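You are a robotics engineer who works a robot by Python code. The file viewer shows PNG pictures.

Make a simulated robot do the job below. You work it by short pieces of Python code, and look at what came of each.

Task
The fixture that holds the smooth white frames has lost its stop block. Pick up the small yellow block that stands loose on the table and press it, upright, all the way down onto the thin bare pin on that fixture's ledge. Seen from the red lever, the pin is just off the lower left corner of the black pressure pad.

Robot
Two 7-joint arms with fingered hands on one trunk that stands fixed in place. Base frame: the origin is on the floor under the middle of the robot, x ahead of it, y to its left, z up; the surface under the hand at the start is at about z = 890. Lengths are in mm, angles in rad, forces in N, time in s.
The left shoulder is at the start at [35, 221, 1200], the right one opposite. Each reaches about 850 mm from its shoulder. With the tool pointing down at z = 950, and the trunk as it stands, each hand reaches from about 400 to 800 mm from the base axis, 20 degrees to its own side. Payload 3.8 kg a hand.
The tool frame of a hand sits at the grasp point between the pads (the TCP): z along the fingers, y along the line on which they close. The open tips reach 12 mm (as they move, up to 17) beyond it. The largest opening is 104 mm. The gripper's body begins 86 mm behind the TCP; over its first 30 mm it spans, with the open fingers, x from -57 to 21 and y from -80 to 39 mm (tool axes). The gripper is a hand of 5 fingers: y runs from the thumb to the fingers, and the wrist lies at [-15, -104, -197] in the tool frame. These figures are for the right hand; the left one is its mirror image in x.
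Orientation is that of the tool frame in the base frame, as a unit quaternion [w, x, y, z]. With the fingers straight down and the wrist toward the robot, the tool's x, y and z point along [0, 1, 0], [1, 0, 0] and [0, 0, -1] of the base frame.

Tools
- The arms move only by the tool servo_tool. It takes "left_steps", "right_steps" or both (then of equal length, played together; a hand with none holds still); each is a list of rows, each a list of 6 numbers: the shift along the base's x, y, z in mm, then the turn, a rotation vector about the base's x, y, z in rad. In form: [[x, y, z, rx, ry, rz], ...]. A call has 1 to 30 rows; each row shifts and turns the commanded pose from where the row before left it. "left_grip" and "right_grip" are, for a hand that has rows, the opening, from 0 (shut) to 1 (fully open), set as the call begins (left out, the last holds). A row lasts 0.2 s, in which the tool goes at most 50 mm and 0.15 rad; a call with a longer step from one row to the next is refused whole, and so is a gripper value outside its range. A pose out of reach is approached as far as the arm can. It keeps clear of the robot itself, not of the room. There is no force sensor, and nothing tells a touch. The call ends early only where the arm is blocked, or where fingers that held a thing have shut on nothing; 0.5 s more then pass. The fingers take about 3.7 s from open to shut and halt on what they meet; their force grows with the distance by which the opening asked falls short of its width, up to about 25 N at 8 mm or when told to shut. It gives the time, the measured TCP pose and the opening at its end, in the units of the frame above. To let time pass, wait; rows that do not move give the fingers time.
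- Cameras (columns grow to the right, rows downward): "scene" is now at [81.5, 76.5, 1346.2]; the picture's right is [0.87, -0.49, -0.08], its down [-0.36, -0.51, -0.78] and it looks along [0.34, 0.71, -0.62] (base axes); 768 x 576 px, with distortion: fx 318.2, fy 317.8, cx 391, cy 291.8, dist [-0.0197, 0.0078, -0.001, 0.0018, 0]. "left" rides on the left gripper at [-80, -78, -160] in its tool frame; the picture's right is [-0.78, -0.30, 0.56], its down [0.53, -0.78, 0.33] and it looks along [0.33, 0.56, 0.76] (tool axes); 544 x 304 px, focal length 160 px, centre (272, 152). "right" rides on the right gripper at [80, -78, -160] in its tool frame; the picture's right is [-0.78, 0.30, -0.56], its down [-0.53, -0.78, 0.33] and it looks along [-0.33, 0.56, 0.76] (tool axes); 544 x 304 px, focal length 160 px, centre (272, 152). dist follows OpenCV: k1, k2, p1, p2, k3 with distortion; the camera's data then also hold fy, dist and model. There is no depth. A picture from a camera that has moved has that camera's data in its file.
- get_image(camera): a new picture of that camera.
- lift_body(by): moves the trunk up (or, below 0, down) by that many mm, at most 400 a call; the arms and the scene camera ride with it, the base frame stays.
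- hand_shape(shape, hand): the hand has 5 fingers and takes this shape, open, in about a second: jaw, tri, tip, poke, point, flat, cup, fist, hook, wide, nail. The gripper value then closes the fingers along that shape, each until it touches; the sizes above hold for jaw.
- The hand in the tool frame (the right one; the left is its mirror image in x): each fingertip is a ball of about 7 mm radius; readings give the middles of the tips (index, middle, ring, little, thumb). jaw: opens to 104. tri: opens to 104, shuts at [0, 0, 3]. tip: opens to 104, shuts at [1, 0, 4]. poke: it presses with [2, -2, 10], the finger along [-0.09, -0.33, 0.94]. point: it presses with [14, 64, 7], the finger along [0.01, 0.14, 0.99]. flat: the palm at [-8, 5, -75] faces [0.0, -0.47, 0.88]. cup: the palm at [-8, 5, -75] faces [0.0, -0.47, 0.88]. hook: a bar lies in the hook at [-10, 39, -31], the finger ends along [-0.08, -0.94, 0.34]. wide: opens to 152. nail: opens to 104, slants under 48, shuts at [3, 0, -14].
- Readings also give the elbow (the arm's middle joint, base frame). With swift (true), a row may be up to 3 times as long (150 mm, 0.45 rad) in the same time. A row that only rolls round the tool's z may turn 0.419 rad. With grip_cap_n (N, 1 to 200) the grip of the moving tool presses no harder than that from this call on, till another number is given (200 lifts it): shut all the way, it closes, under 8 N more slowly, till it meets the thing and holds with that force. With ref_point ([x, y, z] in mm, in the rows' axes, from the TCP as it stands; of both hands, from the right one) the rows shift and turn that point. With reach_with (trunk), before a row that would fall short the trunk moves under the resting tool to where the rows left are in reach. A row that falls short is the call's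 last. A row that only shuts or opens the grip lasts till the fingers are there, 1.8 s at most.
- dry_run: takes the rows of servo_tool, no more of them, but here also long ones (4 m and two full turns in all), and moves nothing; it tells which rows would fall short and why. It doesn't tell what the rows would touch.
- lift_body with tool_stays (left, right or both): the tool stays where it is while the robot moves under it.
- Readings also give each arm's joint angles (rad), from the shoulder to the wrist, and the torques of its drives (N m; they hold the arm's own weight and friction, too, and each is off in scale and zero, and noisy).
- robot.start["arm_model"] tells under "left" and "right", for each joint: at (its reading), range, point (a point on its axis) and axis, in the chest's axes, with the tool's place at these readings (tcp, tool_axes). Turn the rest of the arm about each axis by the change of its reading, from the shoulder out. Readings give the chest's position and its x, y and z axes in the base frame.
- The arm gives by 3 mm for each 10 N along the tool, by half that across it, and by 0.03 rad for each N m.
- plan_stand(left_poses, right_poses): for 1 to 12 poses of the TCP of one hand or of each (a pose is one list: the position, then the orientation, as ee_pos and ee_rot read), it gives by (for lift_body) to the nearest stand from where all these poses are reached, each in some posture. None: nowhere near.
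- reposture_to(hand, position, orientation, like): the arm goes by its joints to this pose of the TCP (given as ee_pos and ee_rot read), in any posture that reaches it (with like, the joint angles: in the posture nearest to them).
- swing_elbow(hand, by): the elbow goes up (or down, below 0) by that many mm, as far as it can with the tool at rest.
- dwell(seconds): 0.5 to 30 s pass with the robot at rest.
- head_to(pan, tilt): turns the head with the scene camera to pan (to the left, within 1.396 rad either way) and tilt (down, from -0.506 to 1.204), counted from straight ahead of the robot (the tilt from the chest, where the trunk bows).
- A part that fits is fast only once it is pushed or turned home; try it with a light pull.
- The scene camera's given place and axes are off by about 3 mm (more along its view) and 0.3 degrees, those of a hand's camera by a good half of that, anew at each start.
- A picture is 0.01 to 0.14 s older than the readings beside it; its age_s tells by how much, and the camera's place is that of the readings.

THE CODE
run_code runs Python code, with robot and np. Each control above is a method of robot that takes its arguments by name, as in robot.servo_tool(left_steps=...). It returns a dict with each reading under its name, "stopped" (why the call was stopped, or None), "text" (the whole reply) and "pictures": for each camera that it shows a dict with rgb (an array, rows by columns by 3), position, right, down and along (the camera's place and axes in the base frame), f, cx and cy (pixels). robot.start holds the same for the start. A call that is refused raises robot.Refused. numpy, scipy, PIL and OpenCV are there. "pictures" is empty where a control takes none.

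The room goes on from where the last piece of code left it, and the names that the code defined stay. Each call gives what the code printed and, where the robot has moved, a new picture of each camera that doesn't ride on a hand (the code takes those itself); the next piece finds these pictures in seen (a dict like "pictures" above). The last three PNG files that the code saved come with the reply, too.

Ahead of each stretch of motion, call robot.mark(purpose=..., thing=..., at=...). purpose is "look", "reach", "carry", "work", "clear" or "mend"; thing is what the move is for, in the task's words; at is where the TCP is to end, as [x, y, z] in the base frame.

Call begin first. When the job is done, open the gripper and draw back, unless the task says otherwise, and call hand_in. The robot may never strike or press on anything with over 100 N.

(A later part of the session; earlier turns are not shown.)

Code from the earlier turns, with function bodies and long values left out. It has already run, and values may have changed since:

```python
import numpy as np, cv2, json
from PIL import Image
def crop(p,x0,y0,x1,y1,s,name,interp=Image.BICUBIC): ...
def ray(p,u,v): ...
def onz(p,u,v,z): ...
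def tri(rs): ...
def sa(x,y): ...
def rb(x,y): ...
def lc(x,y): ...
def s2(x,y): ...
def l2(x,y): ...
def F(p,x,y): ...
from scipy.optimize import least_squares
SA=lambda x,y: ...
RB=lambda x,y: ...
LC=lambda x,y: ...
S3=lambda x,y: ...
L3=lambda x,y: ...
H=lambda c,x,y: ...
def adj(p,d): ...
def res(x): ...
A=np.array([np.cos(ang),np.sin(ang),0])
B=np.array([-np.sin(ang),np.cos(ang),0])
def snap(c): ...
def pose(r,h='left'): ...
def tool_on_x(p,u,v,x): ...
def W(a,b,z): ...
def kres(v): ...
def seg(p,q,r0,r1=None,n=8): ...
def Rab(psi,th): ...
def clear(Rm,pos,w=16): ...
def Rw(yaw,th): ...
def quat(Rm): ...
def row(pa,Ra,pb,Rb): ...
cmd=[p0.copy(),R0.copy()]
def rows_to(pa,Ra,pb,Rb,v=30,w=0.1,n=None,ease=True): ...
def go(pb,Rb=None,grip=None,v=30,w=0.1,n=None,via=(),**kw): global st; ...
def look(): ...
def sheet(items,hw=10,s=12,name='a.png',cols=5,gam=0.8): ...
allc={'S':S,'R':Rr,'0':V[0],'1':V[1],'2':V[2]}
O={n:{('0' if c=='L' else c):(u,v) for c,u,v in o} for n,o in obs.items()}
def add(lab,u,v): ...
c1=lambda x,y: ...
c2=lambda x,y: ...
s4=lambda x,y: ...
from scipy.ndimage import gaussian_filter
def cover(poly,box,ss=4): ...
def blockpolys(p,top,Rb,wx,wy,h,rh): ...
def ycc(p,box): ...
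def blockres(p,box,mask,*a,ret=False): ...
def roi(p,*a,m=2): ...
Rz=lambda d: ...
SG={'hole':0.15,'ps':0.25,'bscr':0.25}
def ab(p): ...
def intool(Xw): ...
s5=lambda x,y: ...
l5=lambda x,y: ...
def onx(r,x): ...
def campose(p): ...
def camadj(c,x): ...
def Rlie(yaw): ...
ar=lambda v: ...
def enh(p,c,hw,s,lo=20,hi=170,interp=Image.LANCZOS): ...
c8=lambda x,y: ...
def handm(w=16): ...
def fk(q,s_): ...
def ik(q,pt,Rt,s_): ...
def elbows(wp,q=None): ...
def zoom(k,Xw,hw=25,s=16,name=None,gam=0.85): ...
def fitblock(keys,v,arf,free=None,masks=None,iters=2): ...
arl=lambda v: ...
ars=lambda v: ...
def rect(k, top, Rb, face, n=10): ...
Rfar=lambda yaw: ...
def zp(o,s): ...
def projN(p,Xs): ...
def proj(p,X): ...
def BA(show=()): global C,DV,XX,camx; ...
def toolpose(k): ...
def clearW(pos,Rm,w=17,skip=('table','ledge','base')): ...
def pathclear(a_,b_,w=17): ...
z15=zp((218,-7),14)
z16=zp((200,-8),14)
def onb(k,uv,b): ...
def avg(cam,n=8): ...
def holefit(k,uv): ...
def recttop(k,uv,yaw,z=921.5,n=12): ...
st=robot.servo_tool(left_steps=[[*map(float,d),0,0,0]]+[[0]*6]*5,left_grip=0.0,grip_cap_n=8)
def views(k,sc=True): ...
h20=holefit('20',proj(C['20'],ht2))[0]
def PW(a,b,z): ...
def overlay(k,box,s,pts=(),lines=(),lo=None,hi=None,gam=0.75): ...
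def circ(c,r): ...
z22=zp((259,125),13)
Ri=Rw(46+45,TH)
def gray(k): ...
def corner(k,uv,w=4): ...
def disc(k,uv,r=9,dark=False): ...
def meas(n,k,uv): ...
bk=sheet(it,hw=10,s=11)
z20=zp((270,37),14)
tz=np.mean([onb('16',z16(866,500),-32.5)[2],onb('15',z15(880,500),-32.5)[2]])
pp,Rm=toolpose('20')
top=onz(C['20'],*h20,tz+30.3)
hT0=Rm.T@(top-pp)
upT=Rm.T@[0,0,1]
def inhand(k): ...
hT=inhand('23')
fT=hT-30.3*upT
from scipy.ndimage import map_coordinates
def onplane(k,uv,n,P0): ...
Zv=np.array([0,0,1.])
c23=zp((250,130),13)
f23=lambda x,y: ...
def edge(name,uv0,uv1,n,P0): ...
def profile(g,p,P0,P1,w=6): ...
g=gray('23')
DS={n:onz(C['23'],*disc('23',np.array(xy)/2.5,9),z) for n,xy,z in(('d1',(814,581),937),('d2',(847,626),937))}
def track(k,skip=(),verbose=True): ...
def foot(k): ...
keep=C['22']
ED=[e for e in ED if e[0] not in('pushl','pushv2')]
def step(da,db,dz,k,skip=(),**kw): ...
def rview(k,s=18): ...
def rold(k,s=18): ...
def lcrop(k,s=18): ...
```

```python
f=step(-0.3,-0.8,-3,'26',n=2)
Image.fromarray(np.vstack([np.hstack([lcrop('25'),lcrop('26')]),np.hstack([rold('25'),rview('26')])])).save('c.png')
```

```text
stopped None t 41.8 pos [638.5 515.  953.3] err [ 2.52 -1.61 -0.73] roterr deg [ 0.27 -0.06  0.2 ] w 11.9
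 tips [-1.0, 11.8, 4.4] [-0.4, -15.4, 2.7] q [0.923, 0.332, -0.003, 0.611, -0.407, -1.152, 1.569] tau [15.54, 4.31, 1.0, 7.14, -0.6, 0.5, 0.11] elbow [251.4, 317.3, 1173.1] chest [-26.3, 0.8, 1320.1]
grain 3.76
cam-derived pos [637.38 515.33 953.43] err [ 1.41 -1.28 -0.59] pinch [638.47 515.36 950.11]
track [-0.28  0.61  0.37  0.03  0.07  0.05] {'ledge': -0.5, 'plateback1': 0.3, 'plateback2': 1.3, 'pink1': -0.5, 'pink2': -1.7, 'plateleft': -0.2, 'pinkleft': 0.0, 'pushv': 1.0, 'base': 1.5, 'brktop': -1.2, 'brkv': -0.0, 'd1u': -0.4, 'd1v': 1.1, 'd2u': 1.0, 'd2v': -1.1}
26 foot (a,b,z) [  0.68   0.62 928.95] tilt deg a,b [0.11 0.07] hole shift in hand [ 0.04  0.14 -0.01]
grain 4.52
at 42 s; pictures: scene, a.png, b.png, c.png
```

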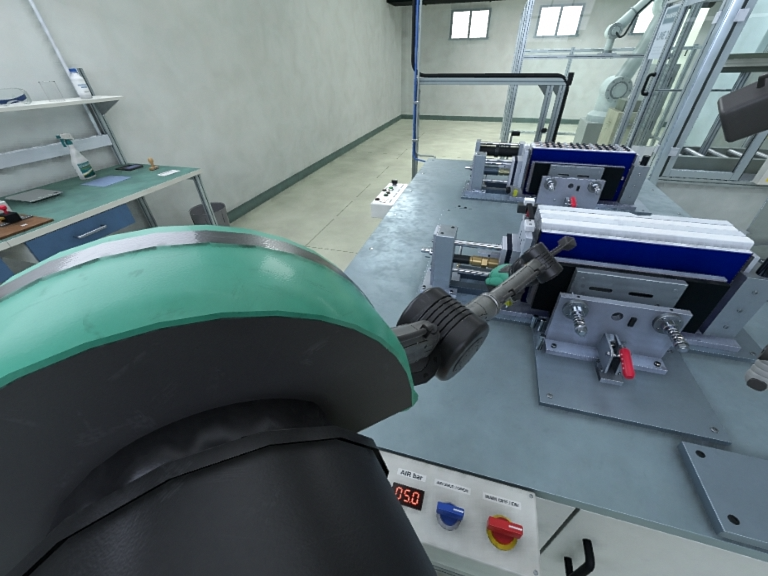

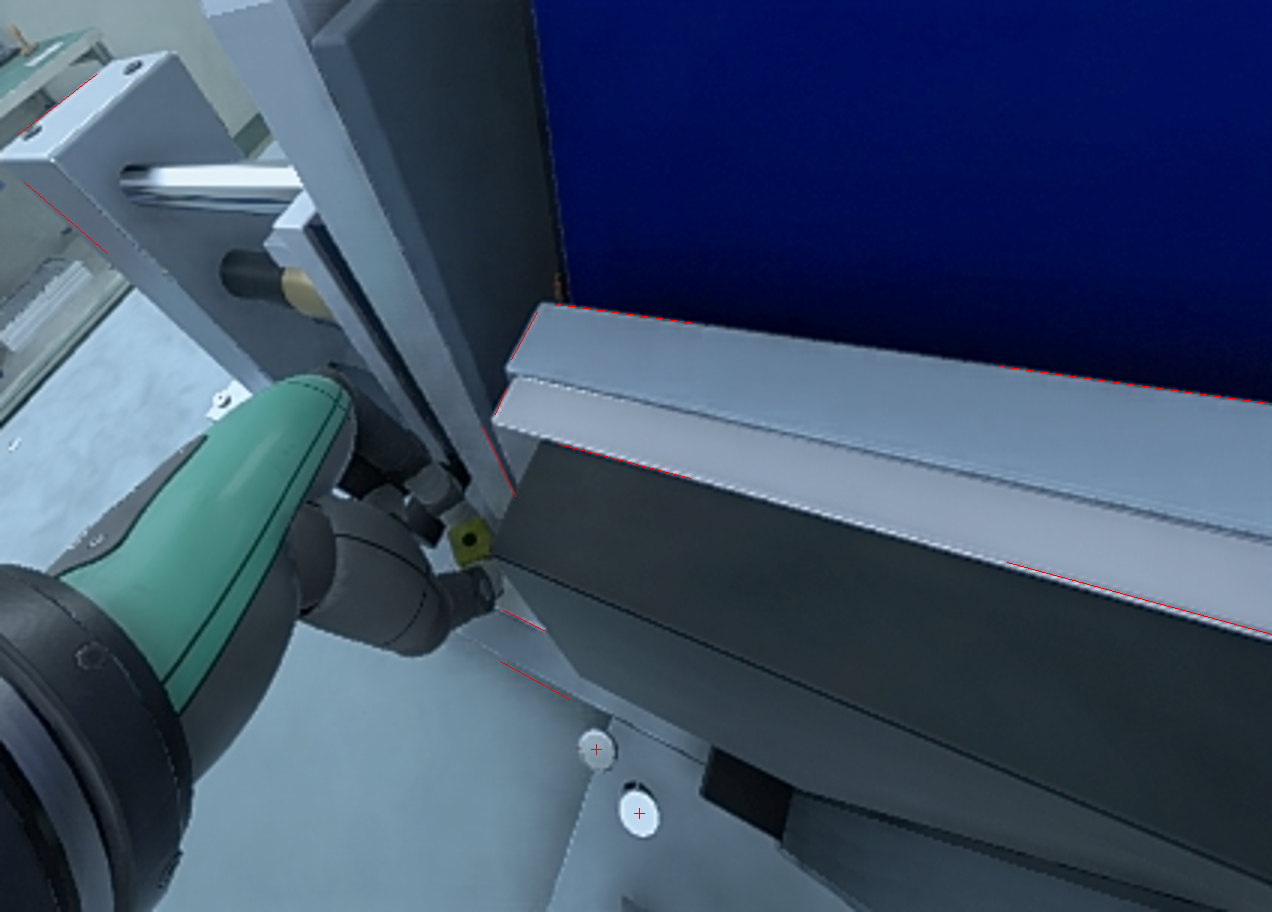

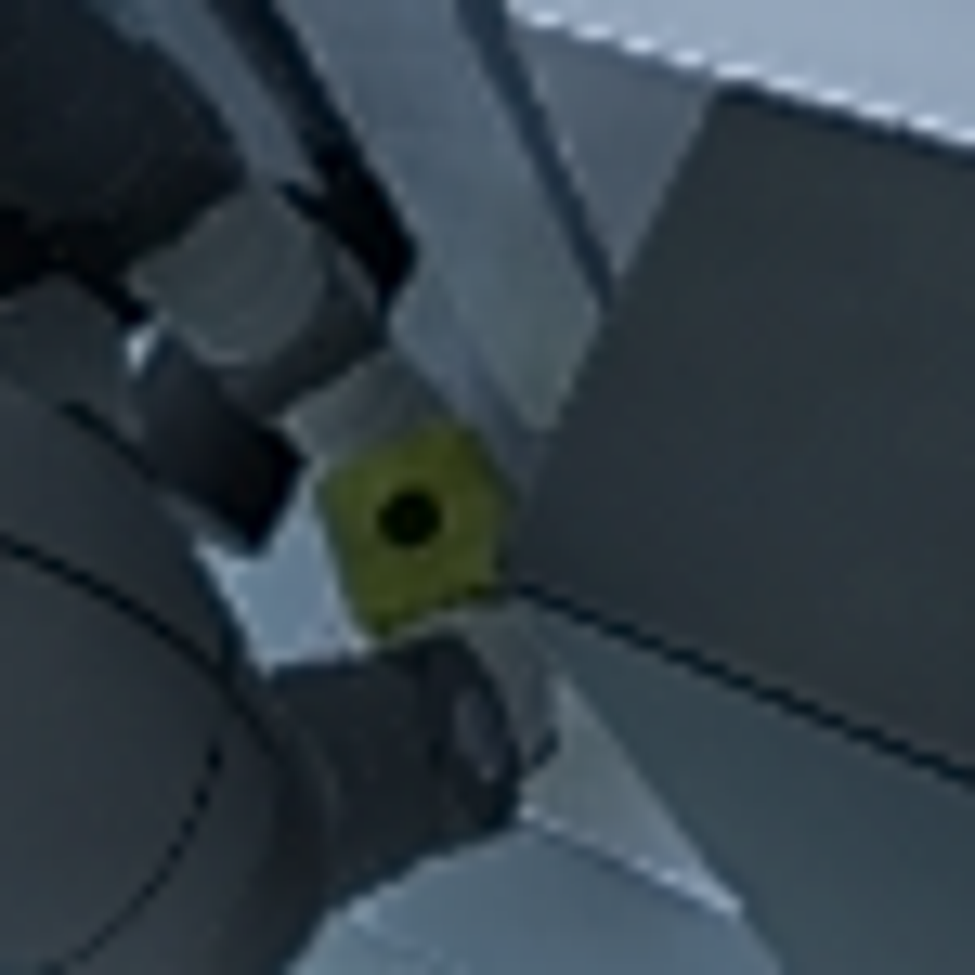

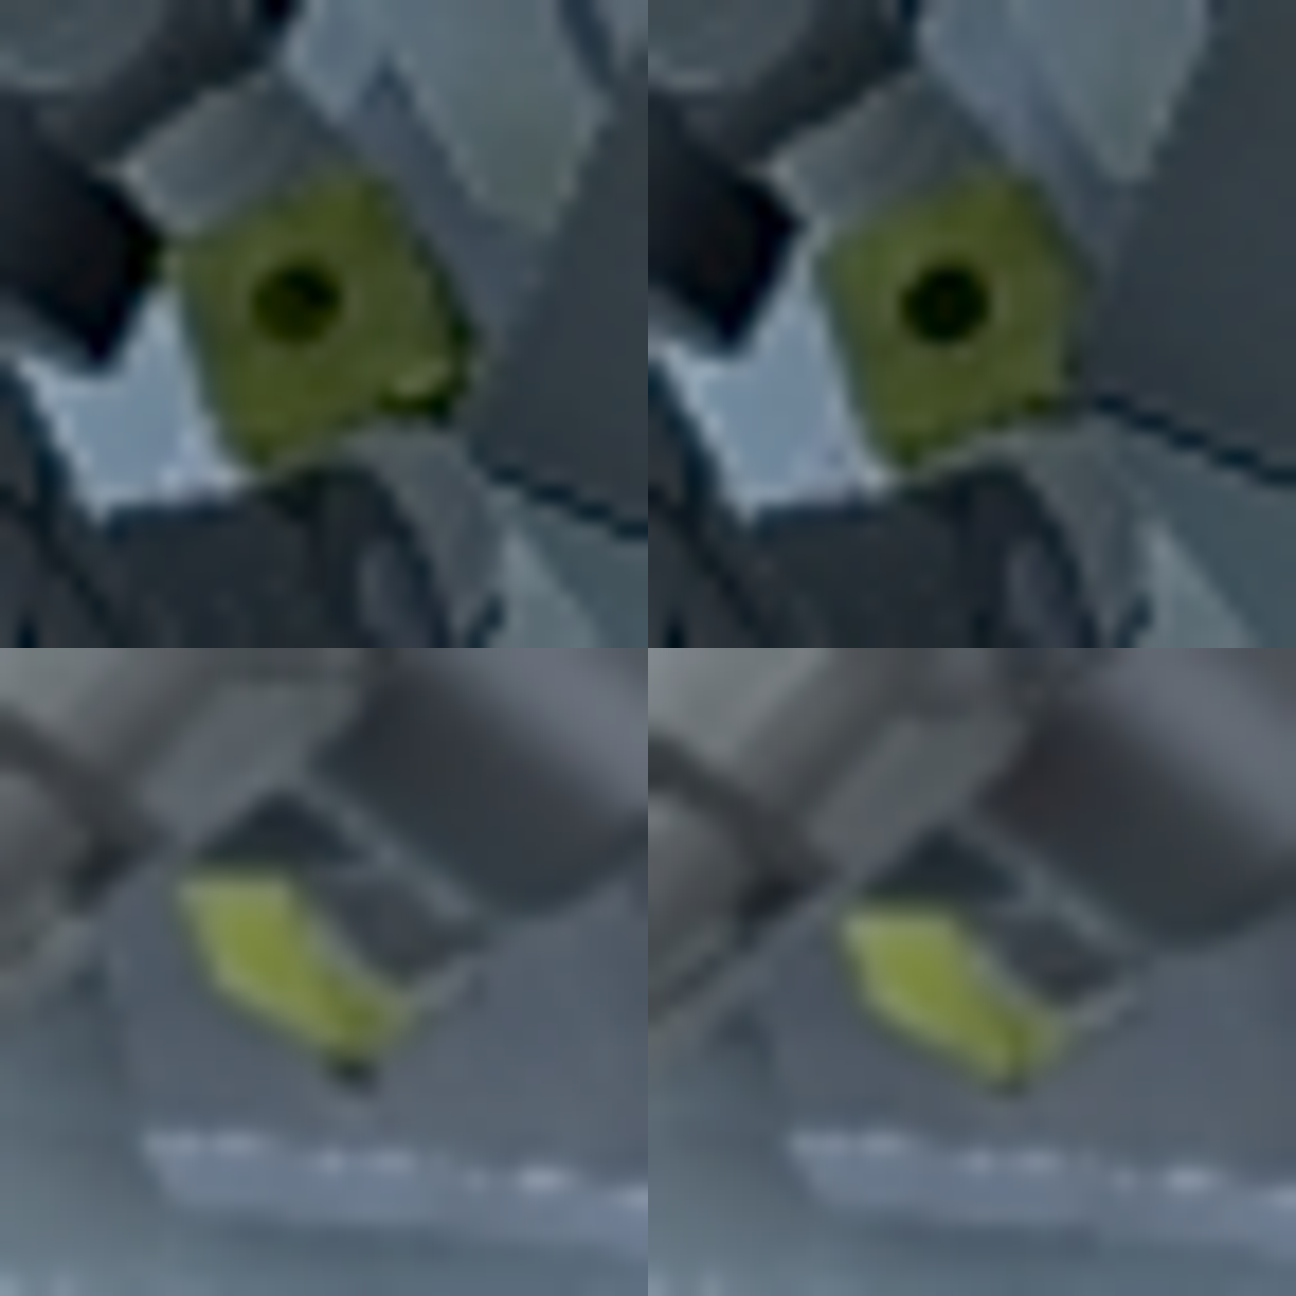

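```python
def stepR(da,db,dz,dyaw,k,skip=(),**kw):
    Rn=Rz(dyaw)@cmd[1];ft=cmd[0]+cmd[1]@fT+da*A+db*B+[0,0,dz]
    go(ft-Rn@fT,Rn,**kw)
    views(k);C[k]=track(k,skip);f=foot(k)
    overlay(k,(120,0,544,304),3,list(DS.values()),[[e[1],e[2]] for e in ED]).save('a.png');overlay(k,(245,140,320,215),13).save('b.png')
    return f
SK=('plateback2','pink2','brktop')
f=stepR(-0.5,-0.4,-8,-5,'27',SK,v=2)
Image.fromarray(np.vstack([np.hstack([lcrop('26'),lcrop('27')]),np.hstack([rold('26'),rview('27')])])).save('c.png')
```

```text
stopped None t 43.2 pos [636.1 515.5 946.7] err [ 0.69 -1.33  0.67] roterr deg [ 0.29  0.14 -0.02] w 11.9
 tips [-1.0, 11.8, 4.4] [-0.4, -15.4, 2.7] q [0.867, 0.346, 0.01, 0.677, -0.358, -1.114, 1.471] tau [15.29, 5.22, 1.44, 6.8, -0.37, 0.38, 0.09] elbow [239.2, 318.2, 1159.5] chest [-26.3, 1.0, 1320.1]
grain 1.51
cam-derived pos [636.75 514.9  945.97] err [ 1.34 -1.93 -0.06] pinch [637.82 514.83 942.63]
track [-1.28  0.31  0.42  0.01 -0.01  0.01] {'ledge': -1.4, 'plateback1': -0.3, 'pink1': 0.2, 'plateleft': -0.2, 'pinkleft': 0.3, 'pushv': 0.5, 'base': 0.1, 'brkv': 0.0, 'd1u': 0.9, 'd1v': 0.9, 'd2u': -0.5, 'd2v': -5.1}
27 foot (a,b,z) [  0.04  -1.27 921.48] tilt deg a,b [0.22 0.13] hole shift in hand [ 0.38  0.11 -0.12]
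grain 4.08
at 43 s; pictures: scene, a.png, b.png, c.png
```

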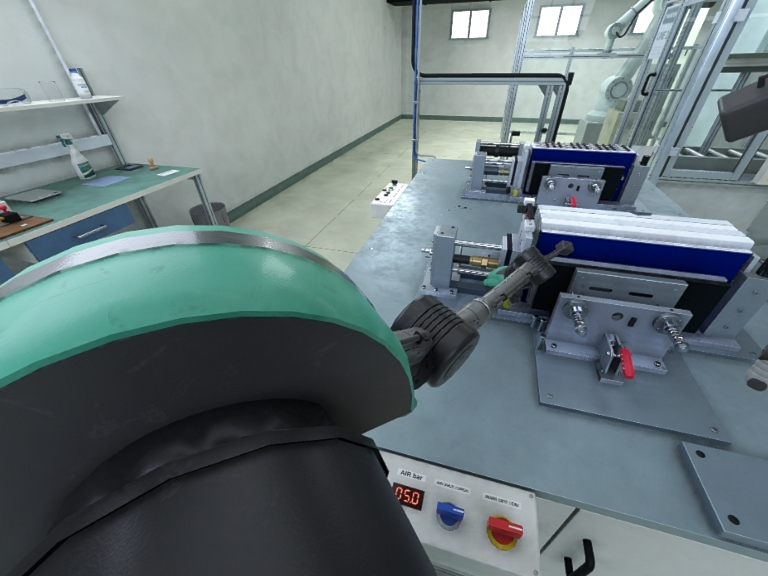

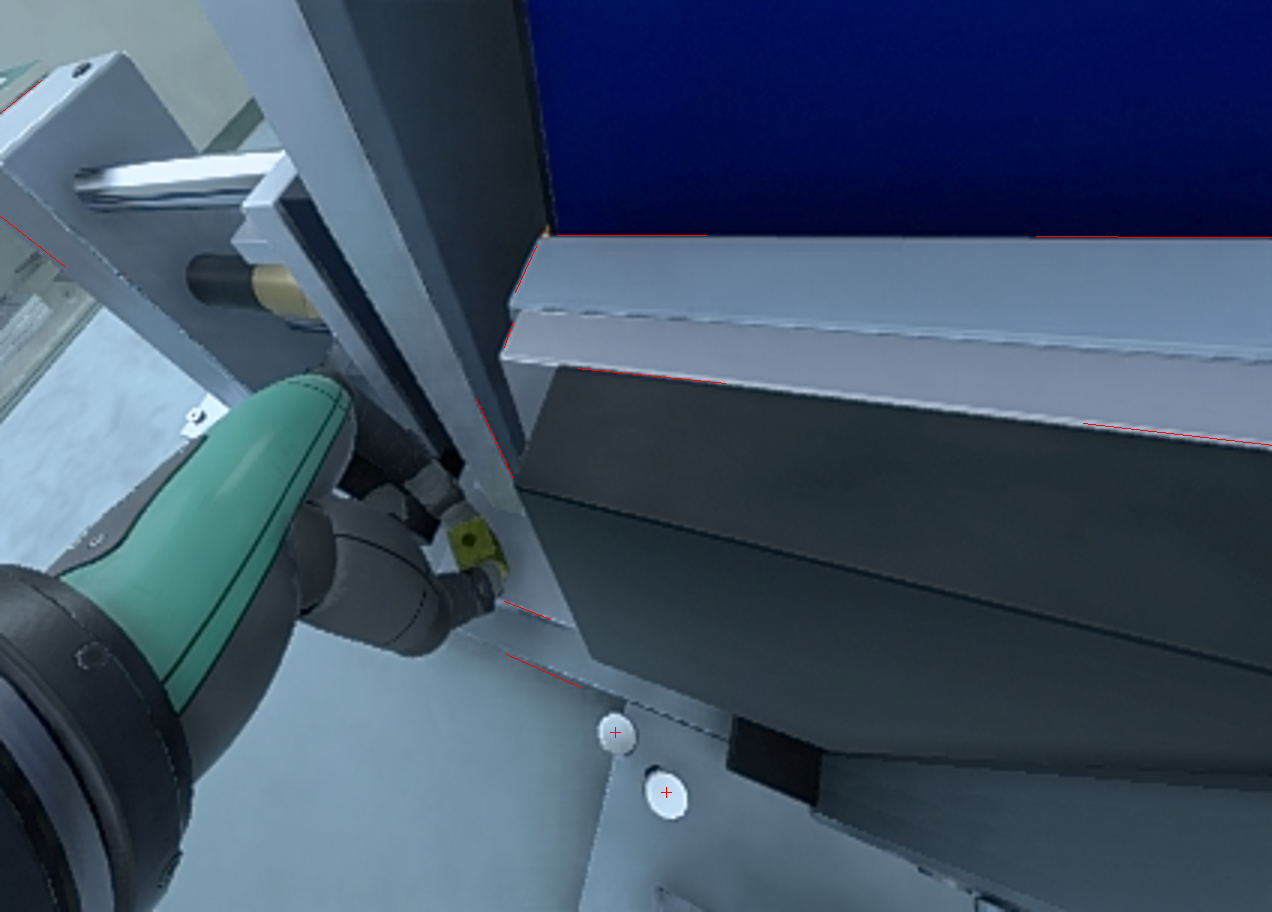

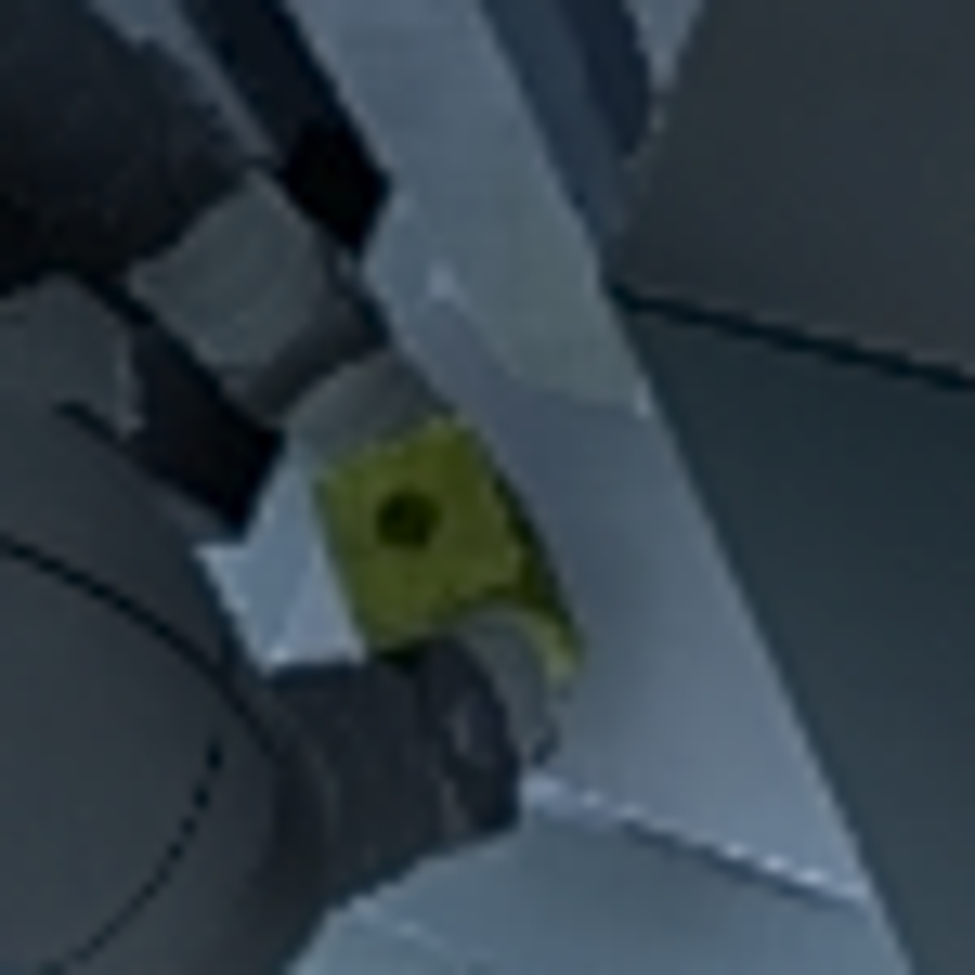

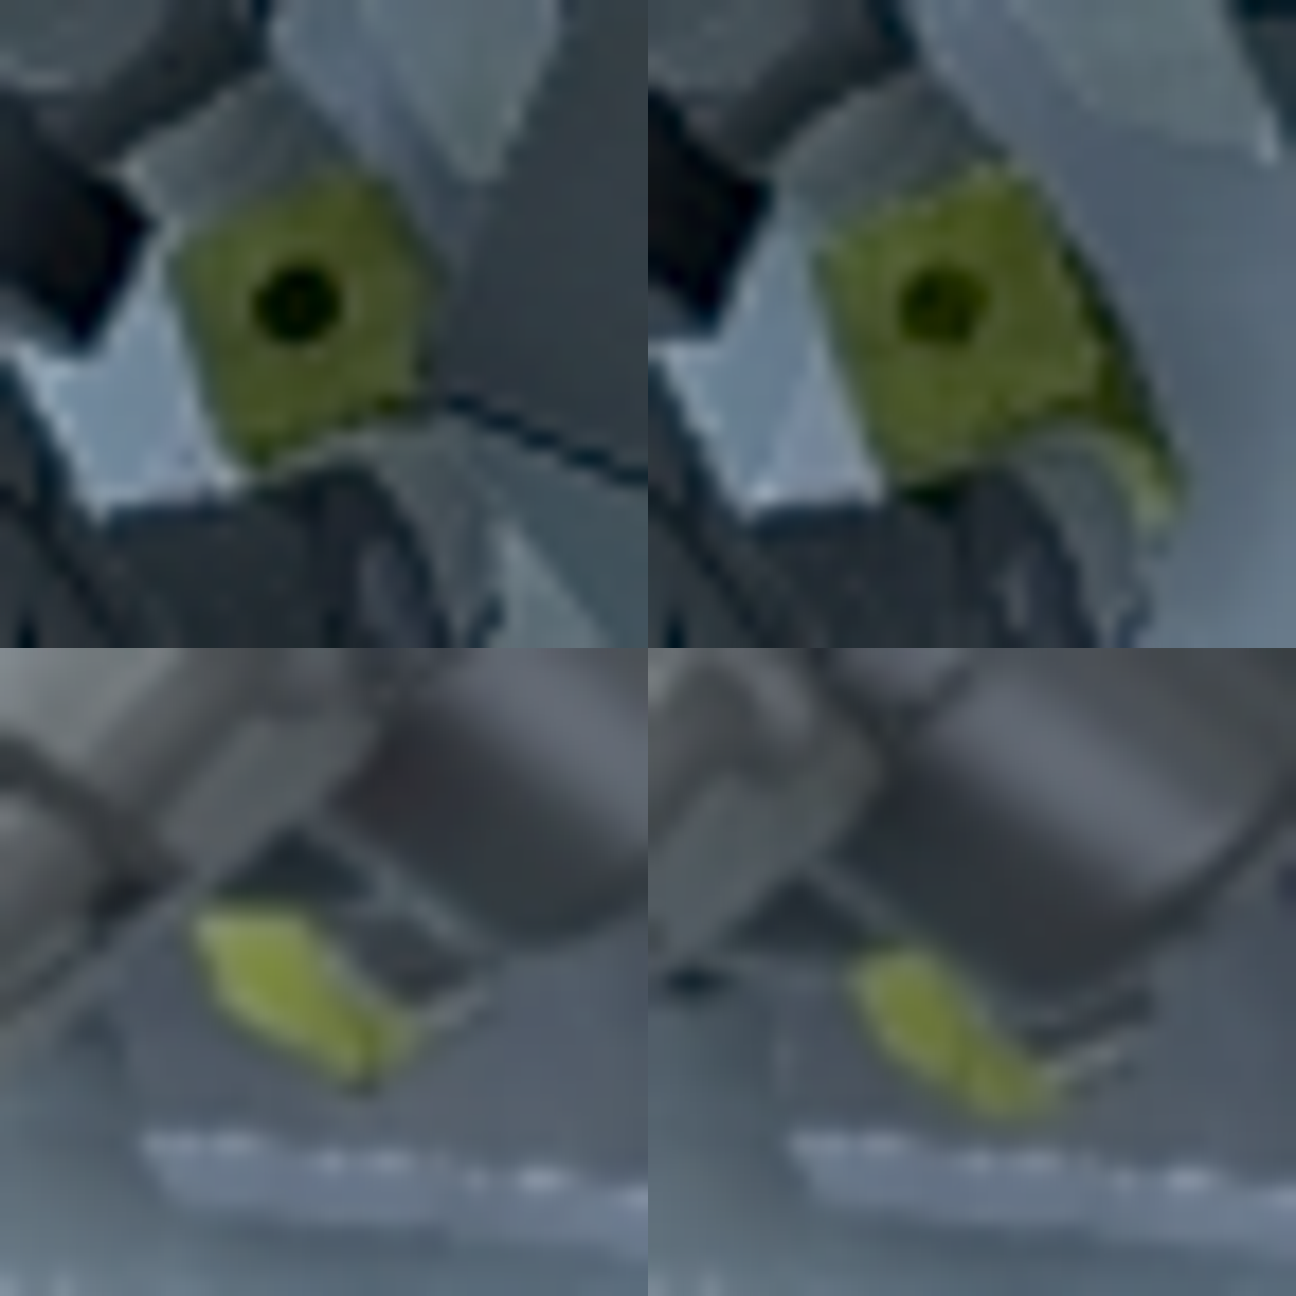

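```python
SK=SK+('d2',)
f=stepR(0.1,0.9,-8,0,'28',SK,v=2,grip=0.0,grip_cap_n=12)
Image.fromarray(np.vstack([np.hstack([lcrop('27'),lcrop('28')]),np.hstack([rold('27'),rview('28')])])).save('c.png')
def wrench(s_,ref):
    q=np.array(s_['left_joint angles']);J=np.array([(fk(q+np.eye(7)[i]*1e-5,s_)[1]-fk(q,s_)[1])/1e-5/1000 for i in range(7)])
    w=1/np.array([.6,.5,.3,.3,.1,.08,.03]);return np.linalg.lstsq(J*w[:,None],(np.array(s_['left_joint torques'])-ref)*w,rcond=None)[0]
ref=np.mean([allc[k]['st']['left_joint torques'] for k in('24','25','26','27')],0)
for k in('24','25','26','27','28'): print(k,wrench(allc[k]['st'],ref))
```

```text
stopped None t 44.7 pos [635.8 515.4 942.6] err [-0.31 -2.    4.57] roterr deg [ 0.28 -0.2  -0.02] w 10.5
 tips [-1.3, 10.4, 4.0] [-0.4, -15.4, 2.7] q [0.876, 0.346, 0.009, 0.646, -0.363, -1.089, 1.484] tau [12.21, 3.63, 1.24, 4.32, -0.12, 0.28, 0.03] elbow [243.0, 320.8, 1163.5] chest [-27.1, -0.6, 1319.9]
grain 1.87
cam-derived pos [635.69 515.2  941.54] err [-0.42 -2.21  3.51] pinch [636.77 515.14 938.21]
track [-0.66 -0.05  0.76  0.01 -0.17  0.01] {'ledge': -2.1, 'plateback1': -0.2, 'pink1': 0.4, 'plateleft': -0.1, 'pinkleft': 0.6, 'pushv': 0.3, 'base': -0.6, 'brkv': 0.2, 'd1u': 0.4, 'd1v': 0.6}
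28 foot (a,b,z) [  0.35  -1.42 917.33] tilt deg a,b [ 0.03 -0.19] hole shift in hand [ 0.44 -0.18 -0.14]
grain 2.6
24 [-0.19  0.82 -0.31]
25 [ 0.49  0.52 -0.2 ]
26 [-0.07 -0.73  0.71]
27 [-0.3  -0.66 -0.09]
28 [ 2.1   0.62 -6.84]
at 45 s; pictures: scene, a.png, b.png, c.png
```

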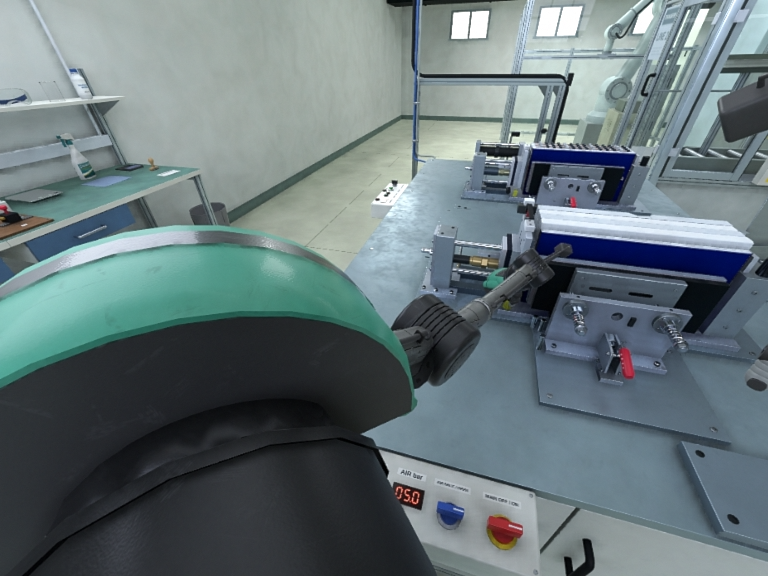

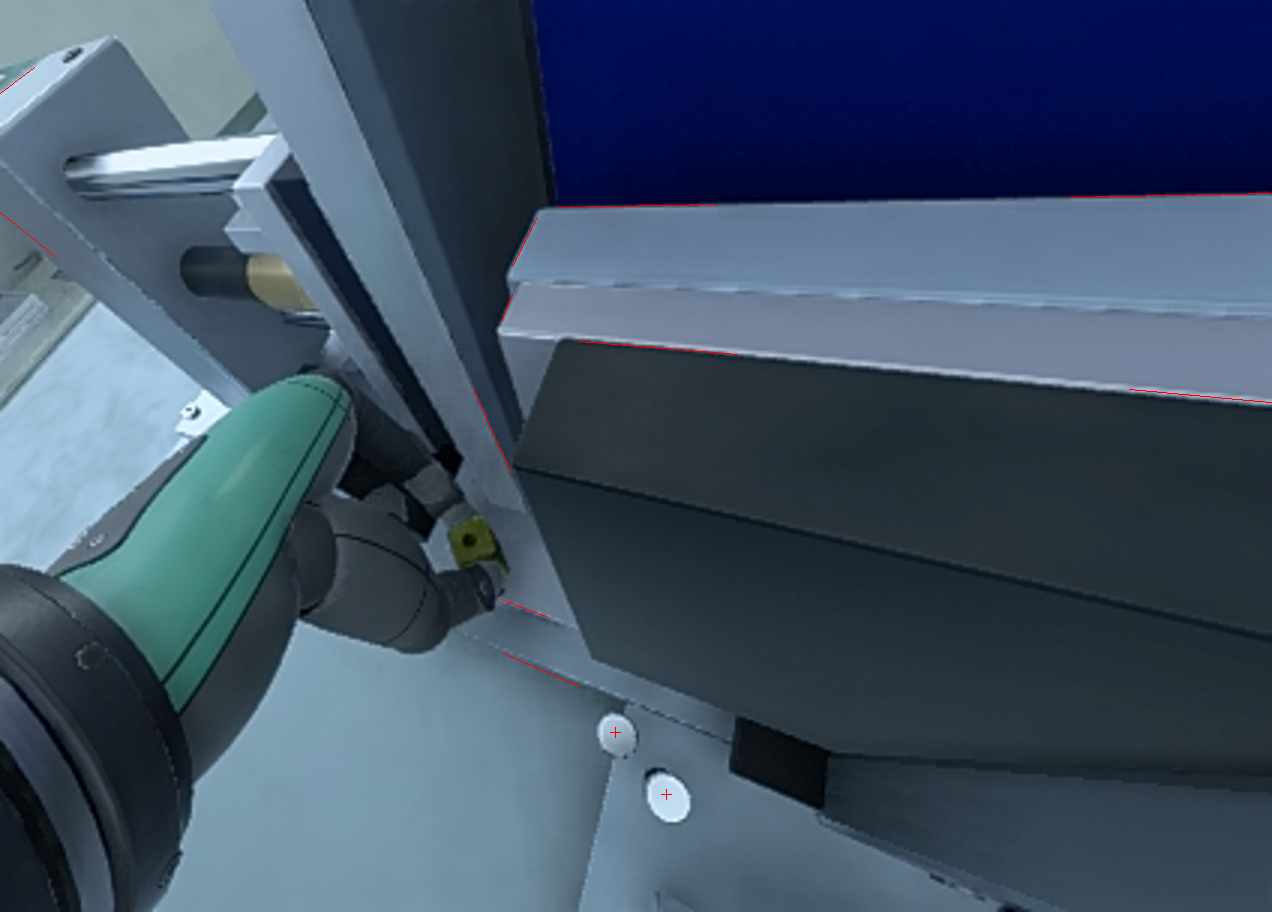

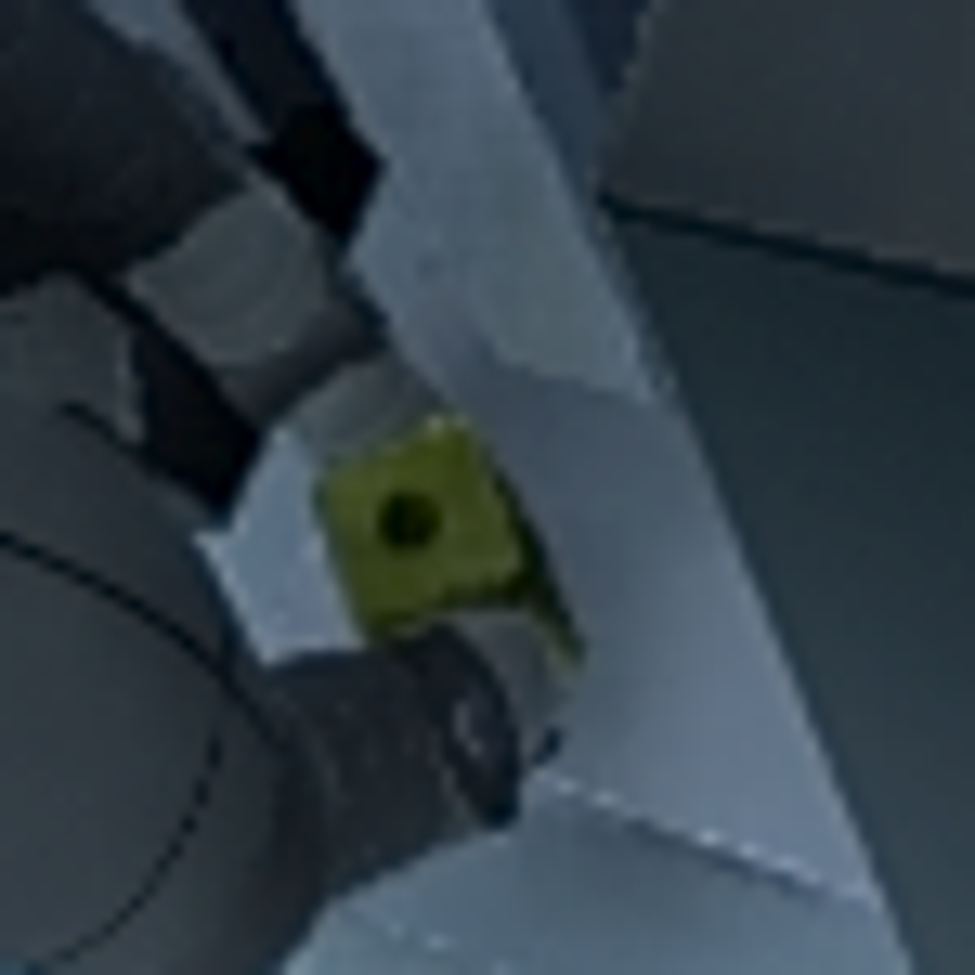

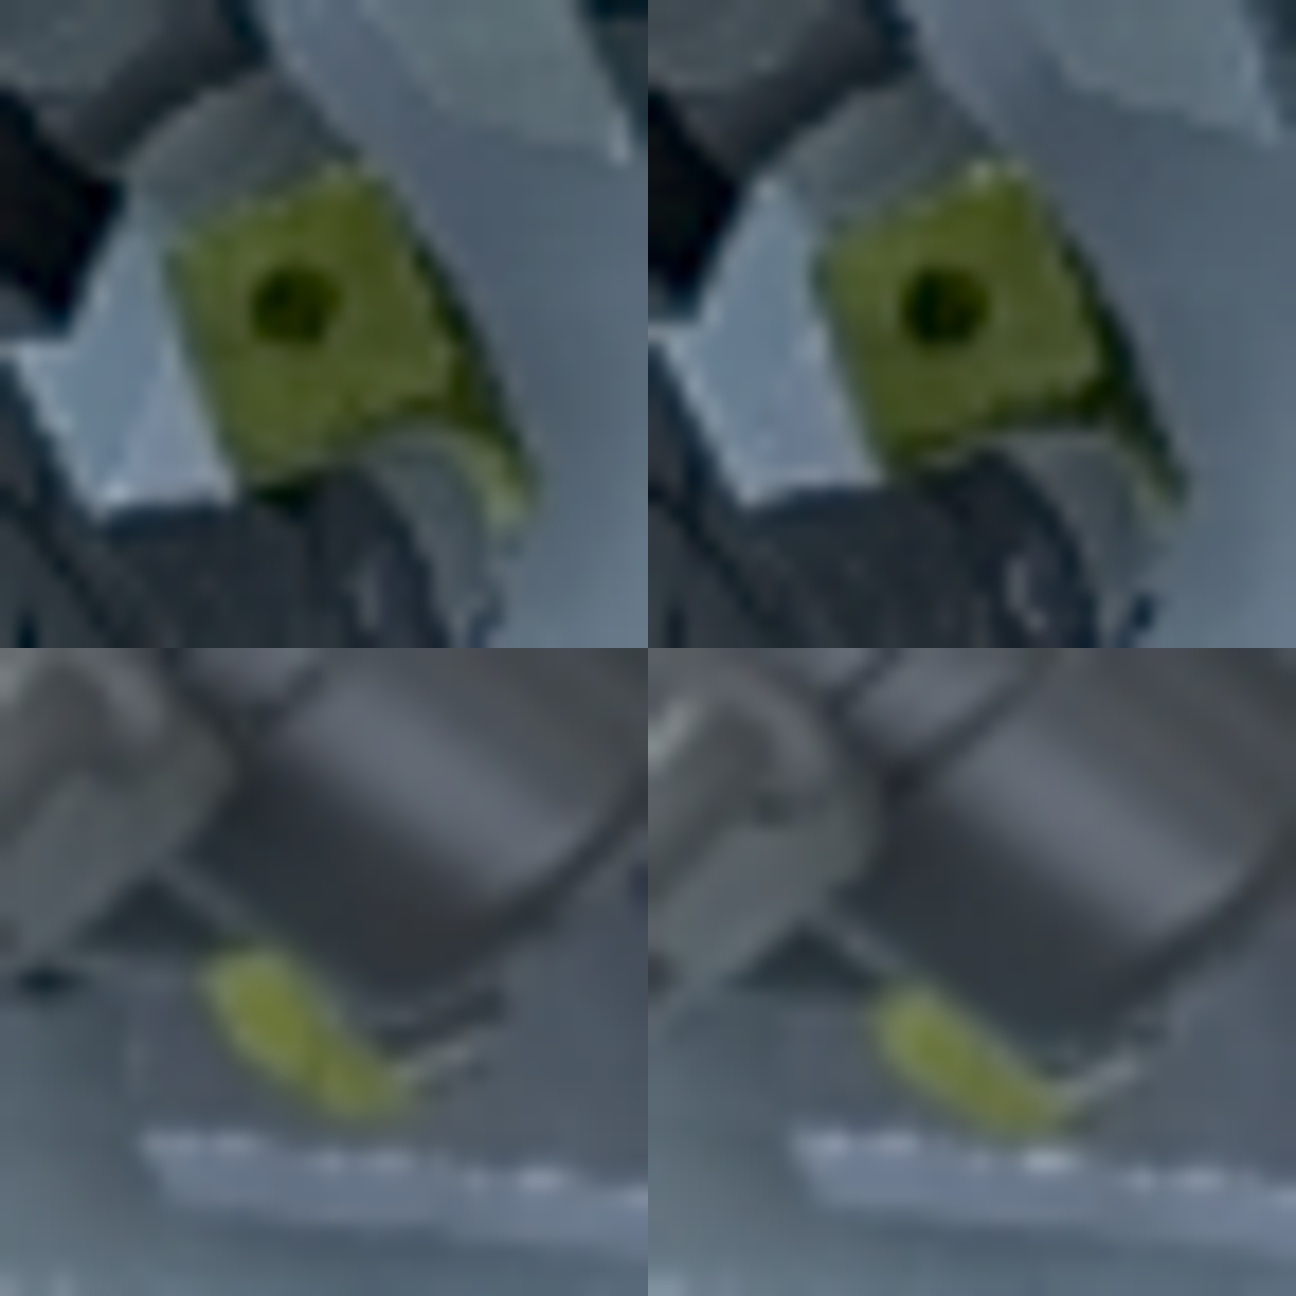

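```python
f=stepR(0,0.3,-6,0,'29',SK,v=2,grip=0.0,grip_cap_n=16)
Image.fromarray(np.vstack([np.hstack([lcrop('28'),lcrop('29')]),np.hstack([rold('28'),rview('29')])])).save('c.png')
print(wrench(st,ref))
```

```text
stopped None t 45.7 pos [636.7 515.9 940.2] err [ 0.38 -1.72  8.17] roterr deg [ 0.36 -0.56  0.11] w 11.2
 tips [-4.8, 11.0, 4.3] [-1.4, -14.0, 2.0] q [0.885, 0.346, 0.007, 0.621, -0.367, -1.072, 1.492] tau [8.61, 2.02, 0.86, 2.32, 0.21, 0.17, -0.02] elbow [240.8, 319.6, 1165.8] chest [-28.2, -0.5, 1318.2]
grain 2.28
cam-derived pos [636.72 515.37 939.75] err [ 0.4  -2.25  7.72] pinch [637.82 515.32 936.43]
track [-1.48  0.31  1.26  0.03 -0.01  0.01] {'ledge': -1.4, 'plateback1': -0.5, 'pink1': 0.5, 'plateleft': -0.2, 'pinkleft': 0.3, 'pushv': 0.0, 'base': 0.1, 'brkv': 0.5, 'd1u': -0.1, 'd1v': 0.2}
29 foot (a,b,z) [  0.47   0.21 916.13] tilt deg a,b [-0.1  -0.37] hole shift in hand [-0.88  0.39  0.29]
grain 4.25
[  4.3    1.33 -13.08]
at 46 s; pictures: scene, a.png, b.png, c.png
```

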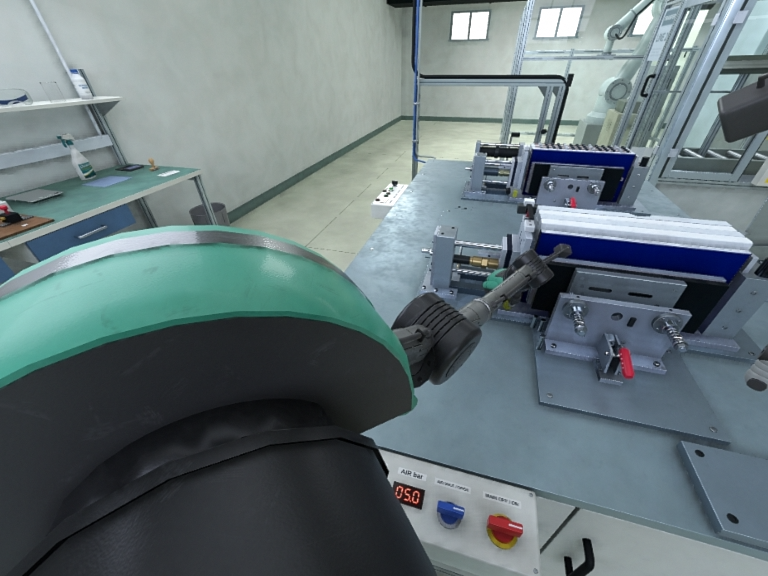

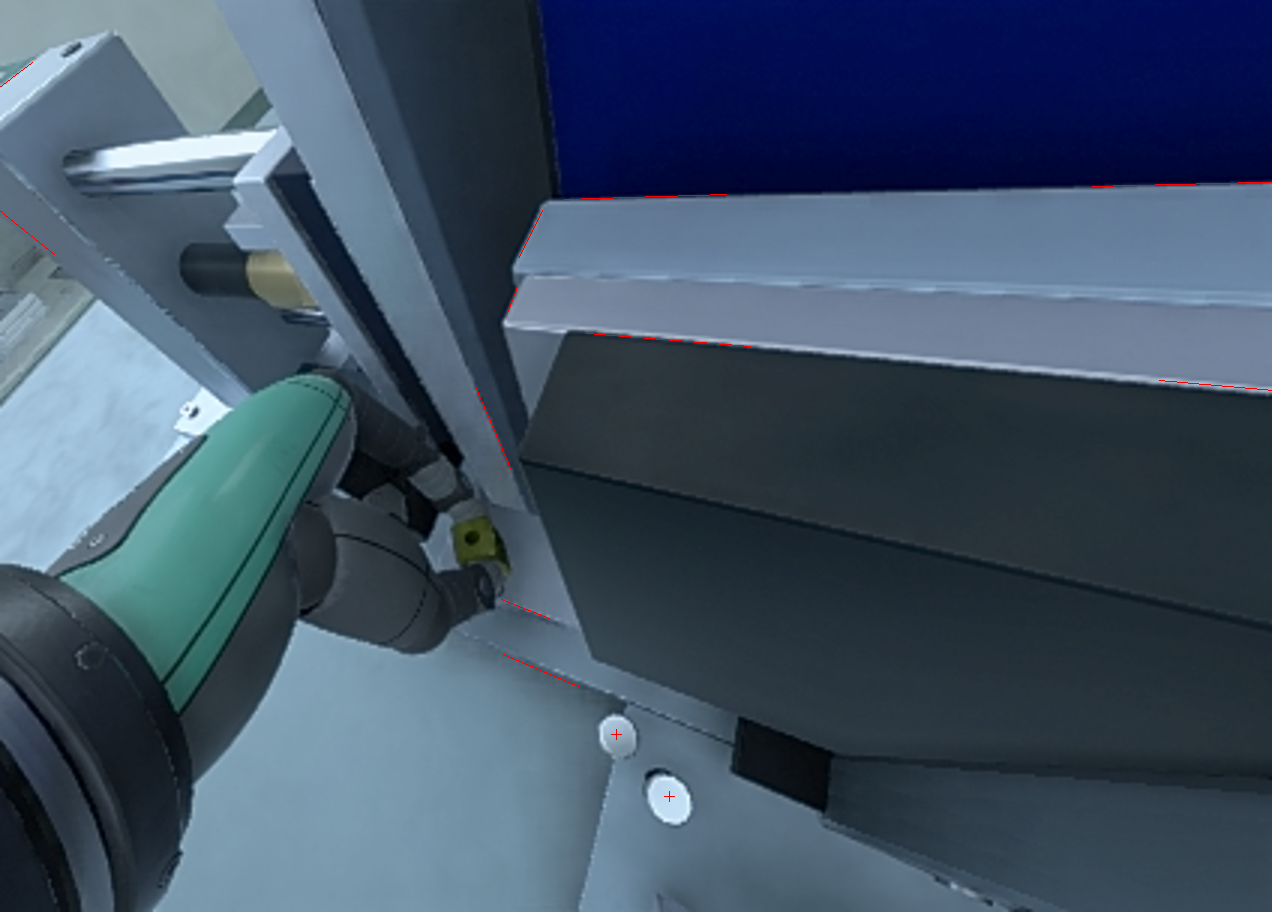

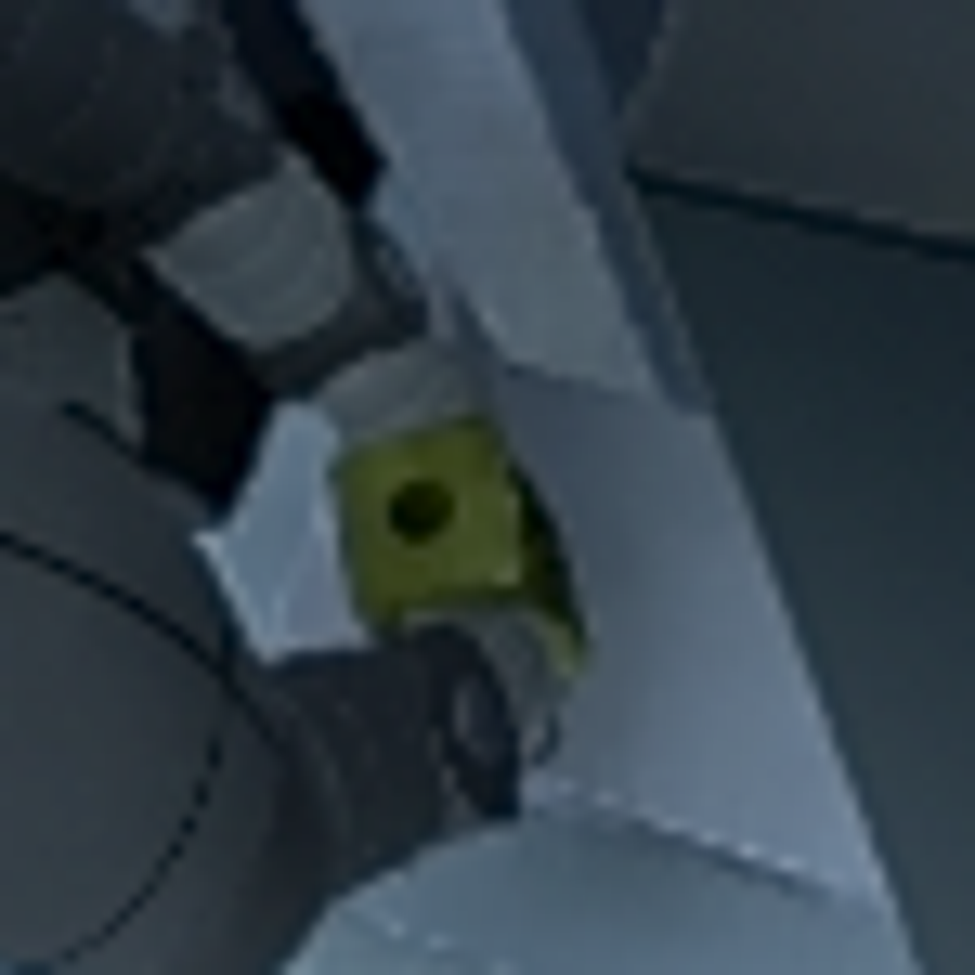

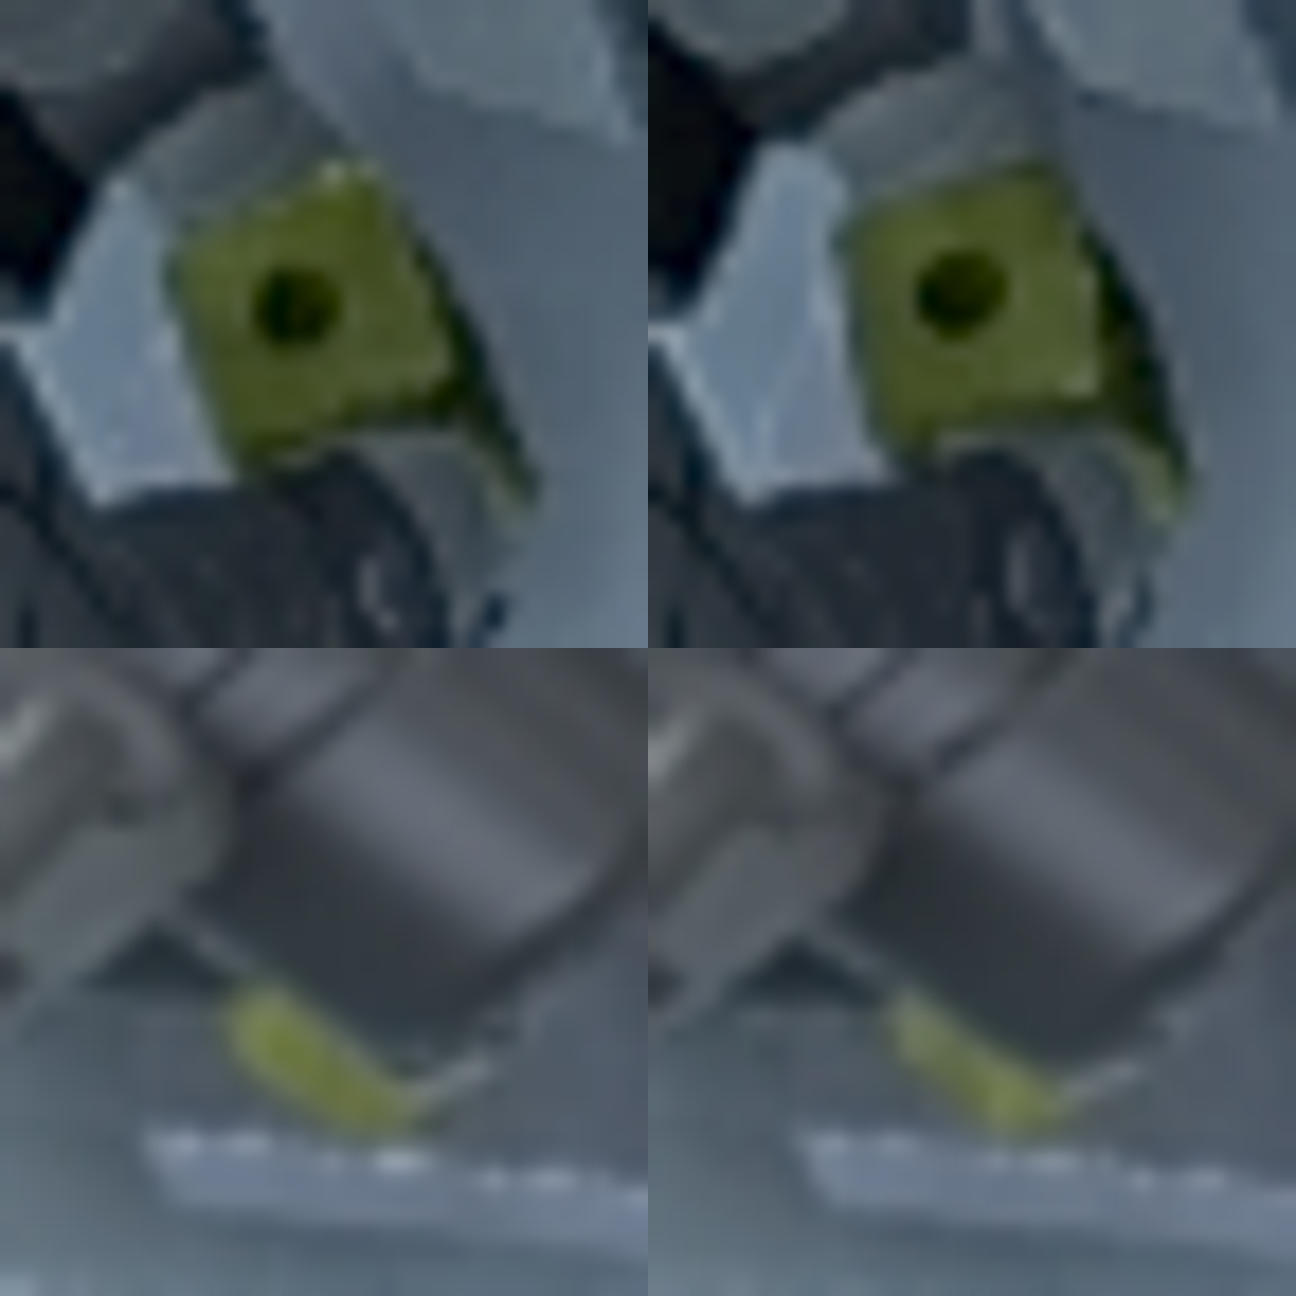

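```python
robot.mark(purpose="work",thing="small yellow block: light pull to check the fit",at=[float(x) for x in cmd[0]+[0,0,13.5]])
f=stepR(0,0,13.5,0,'30',SK,v=3.5,grip=0.0,grip_cap_n=10)
Image.fromarray(np.vstack([np.hstack([lcrop('29'),lcrop('30')]),np.hstack([rold('29'),rview('30')])])).save('c.png')
print(wrench(st,ref))
```

```text
stopped None t 47.2 pos [637.4 515.7 944.3] err [ 1.08 -1.92 -1.23] roterr deg [ 0.18  0.14 -0.04] w 12.2
 tips [-0.5, 11.6, 4.4] [-1.9, -14.7, 2.1] q [0.876, 0.346, 0.01, 0.656, -0.361, -1.103, 1.475] tau [15.69, 5.76, 1.43, 7.16, -0.54, 0.52, 0.07] elbow [242.3, 323.2, 1162.6] chest [-25.9, 1.0, 1319.3]
grain 2.55
cam-derived pos [637.21 516.04 944.52] err [ 0.9  -1.58 -1.01] pinch [638.29 515.98 941.19]
track [-1.13 -0.54  0.45 -0.   -0.01  0.01] {'ledge': -3.0, 'plateback1': -0.2, 'pink1': 0.1, 'plateleft': -0.3, 'pinkleft': 0.2, 'pushv': 1.0, 'base': -0.5, 'brkv': 0.0, 'd1u': 0.2, 'd1v': 0.7}
30 foot (a,b,z) [  1.24  -0.05 920.03] tilt deg a,b [0.14 0.09] hole shift in hand [-0.65 -0.    0.21]
grain 3.02
[-0.18 -0.13  0.65]
at 47 s; pictures: scene, a.png, b.png, c.png
```

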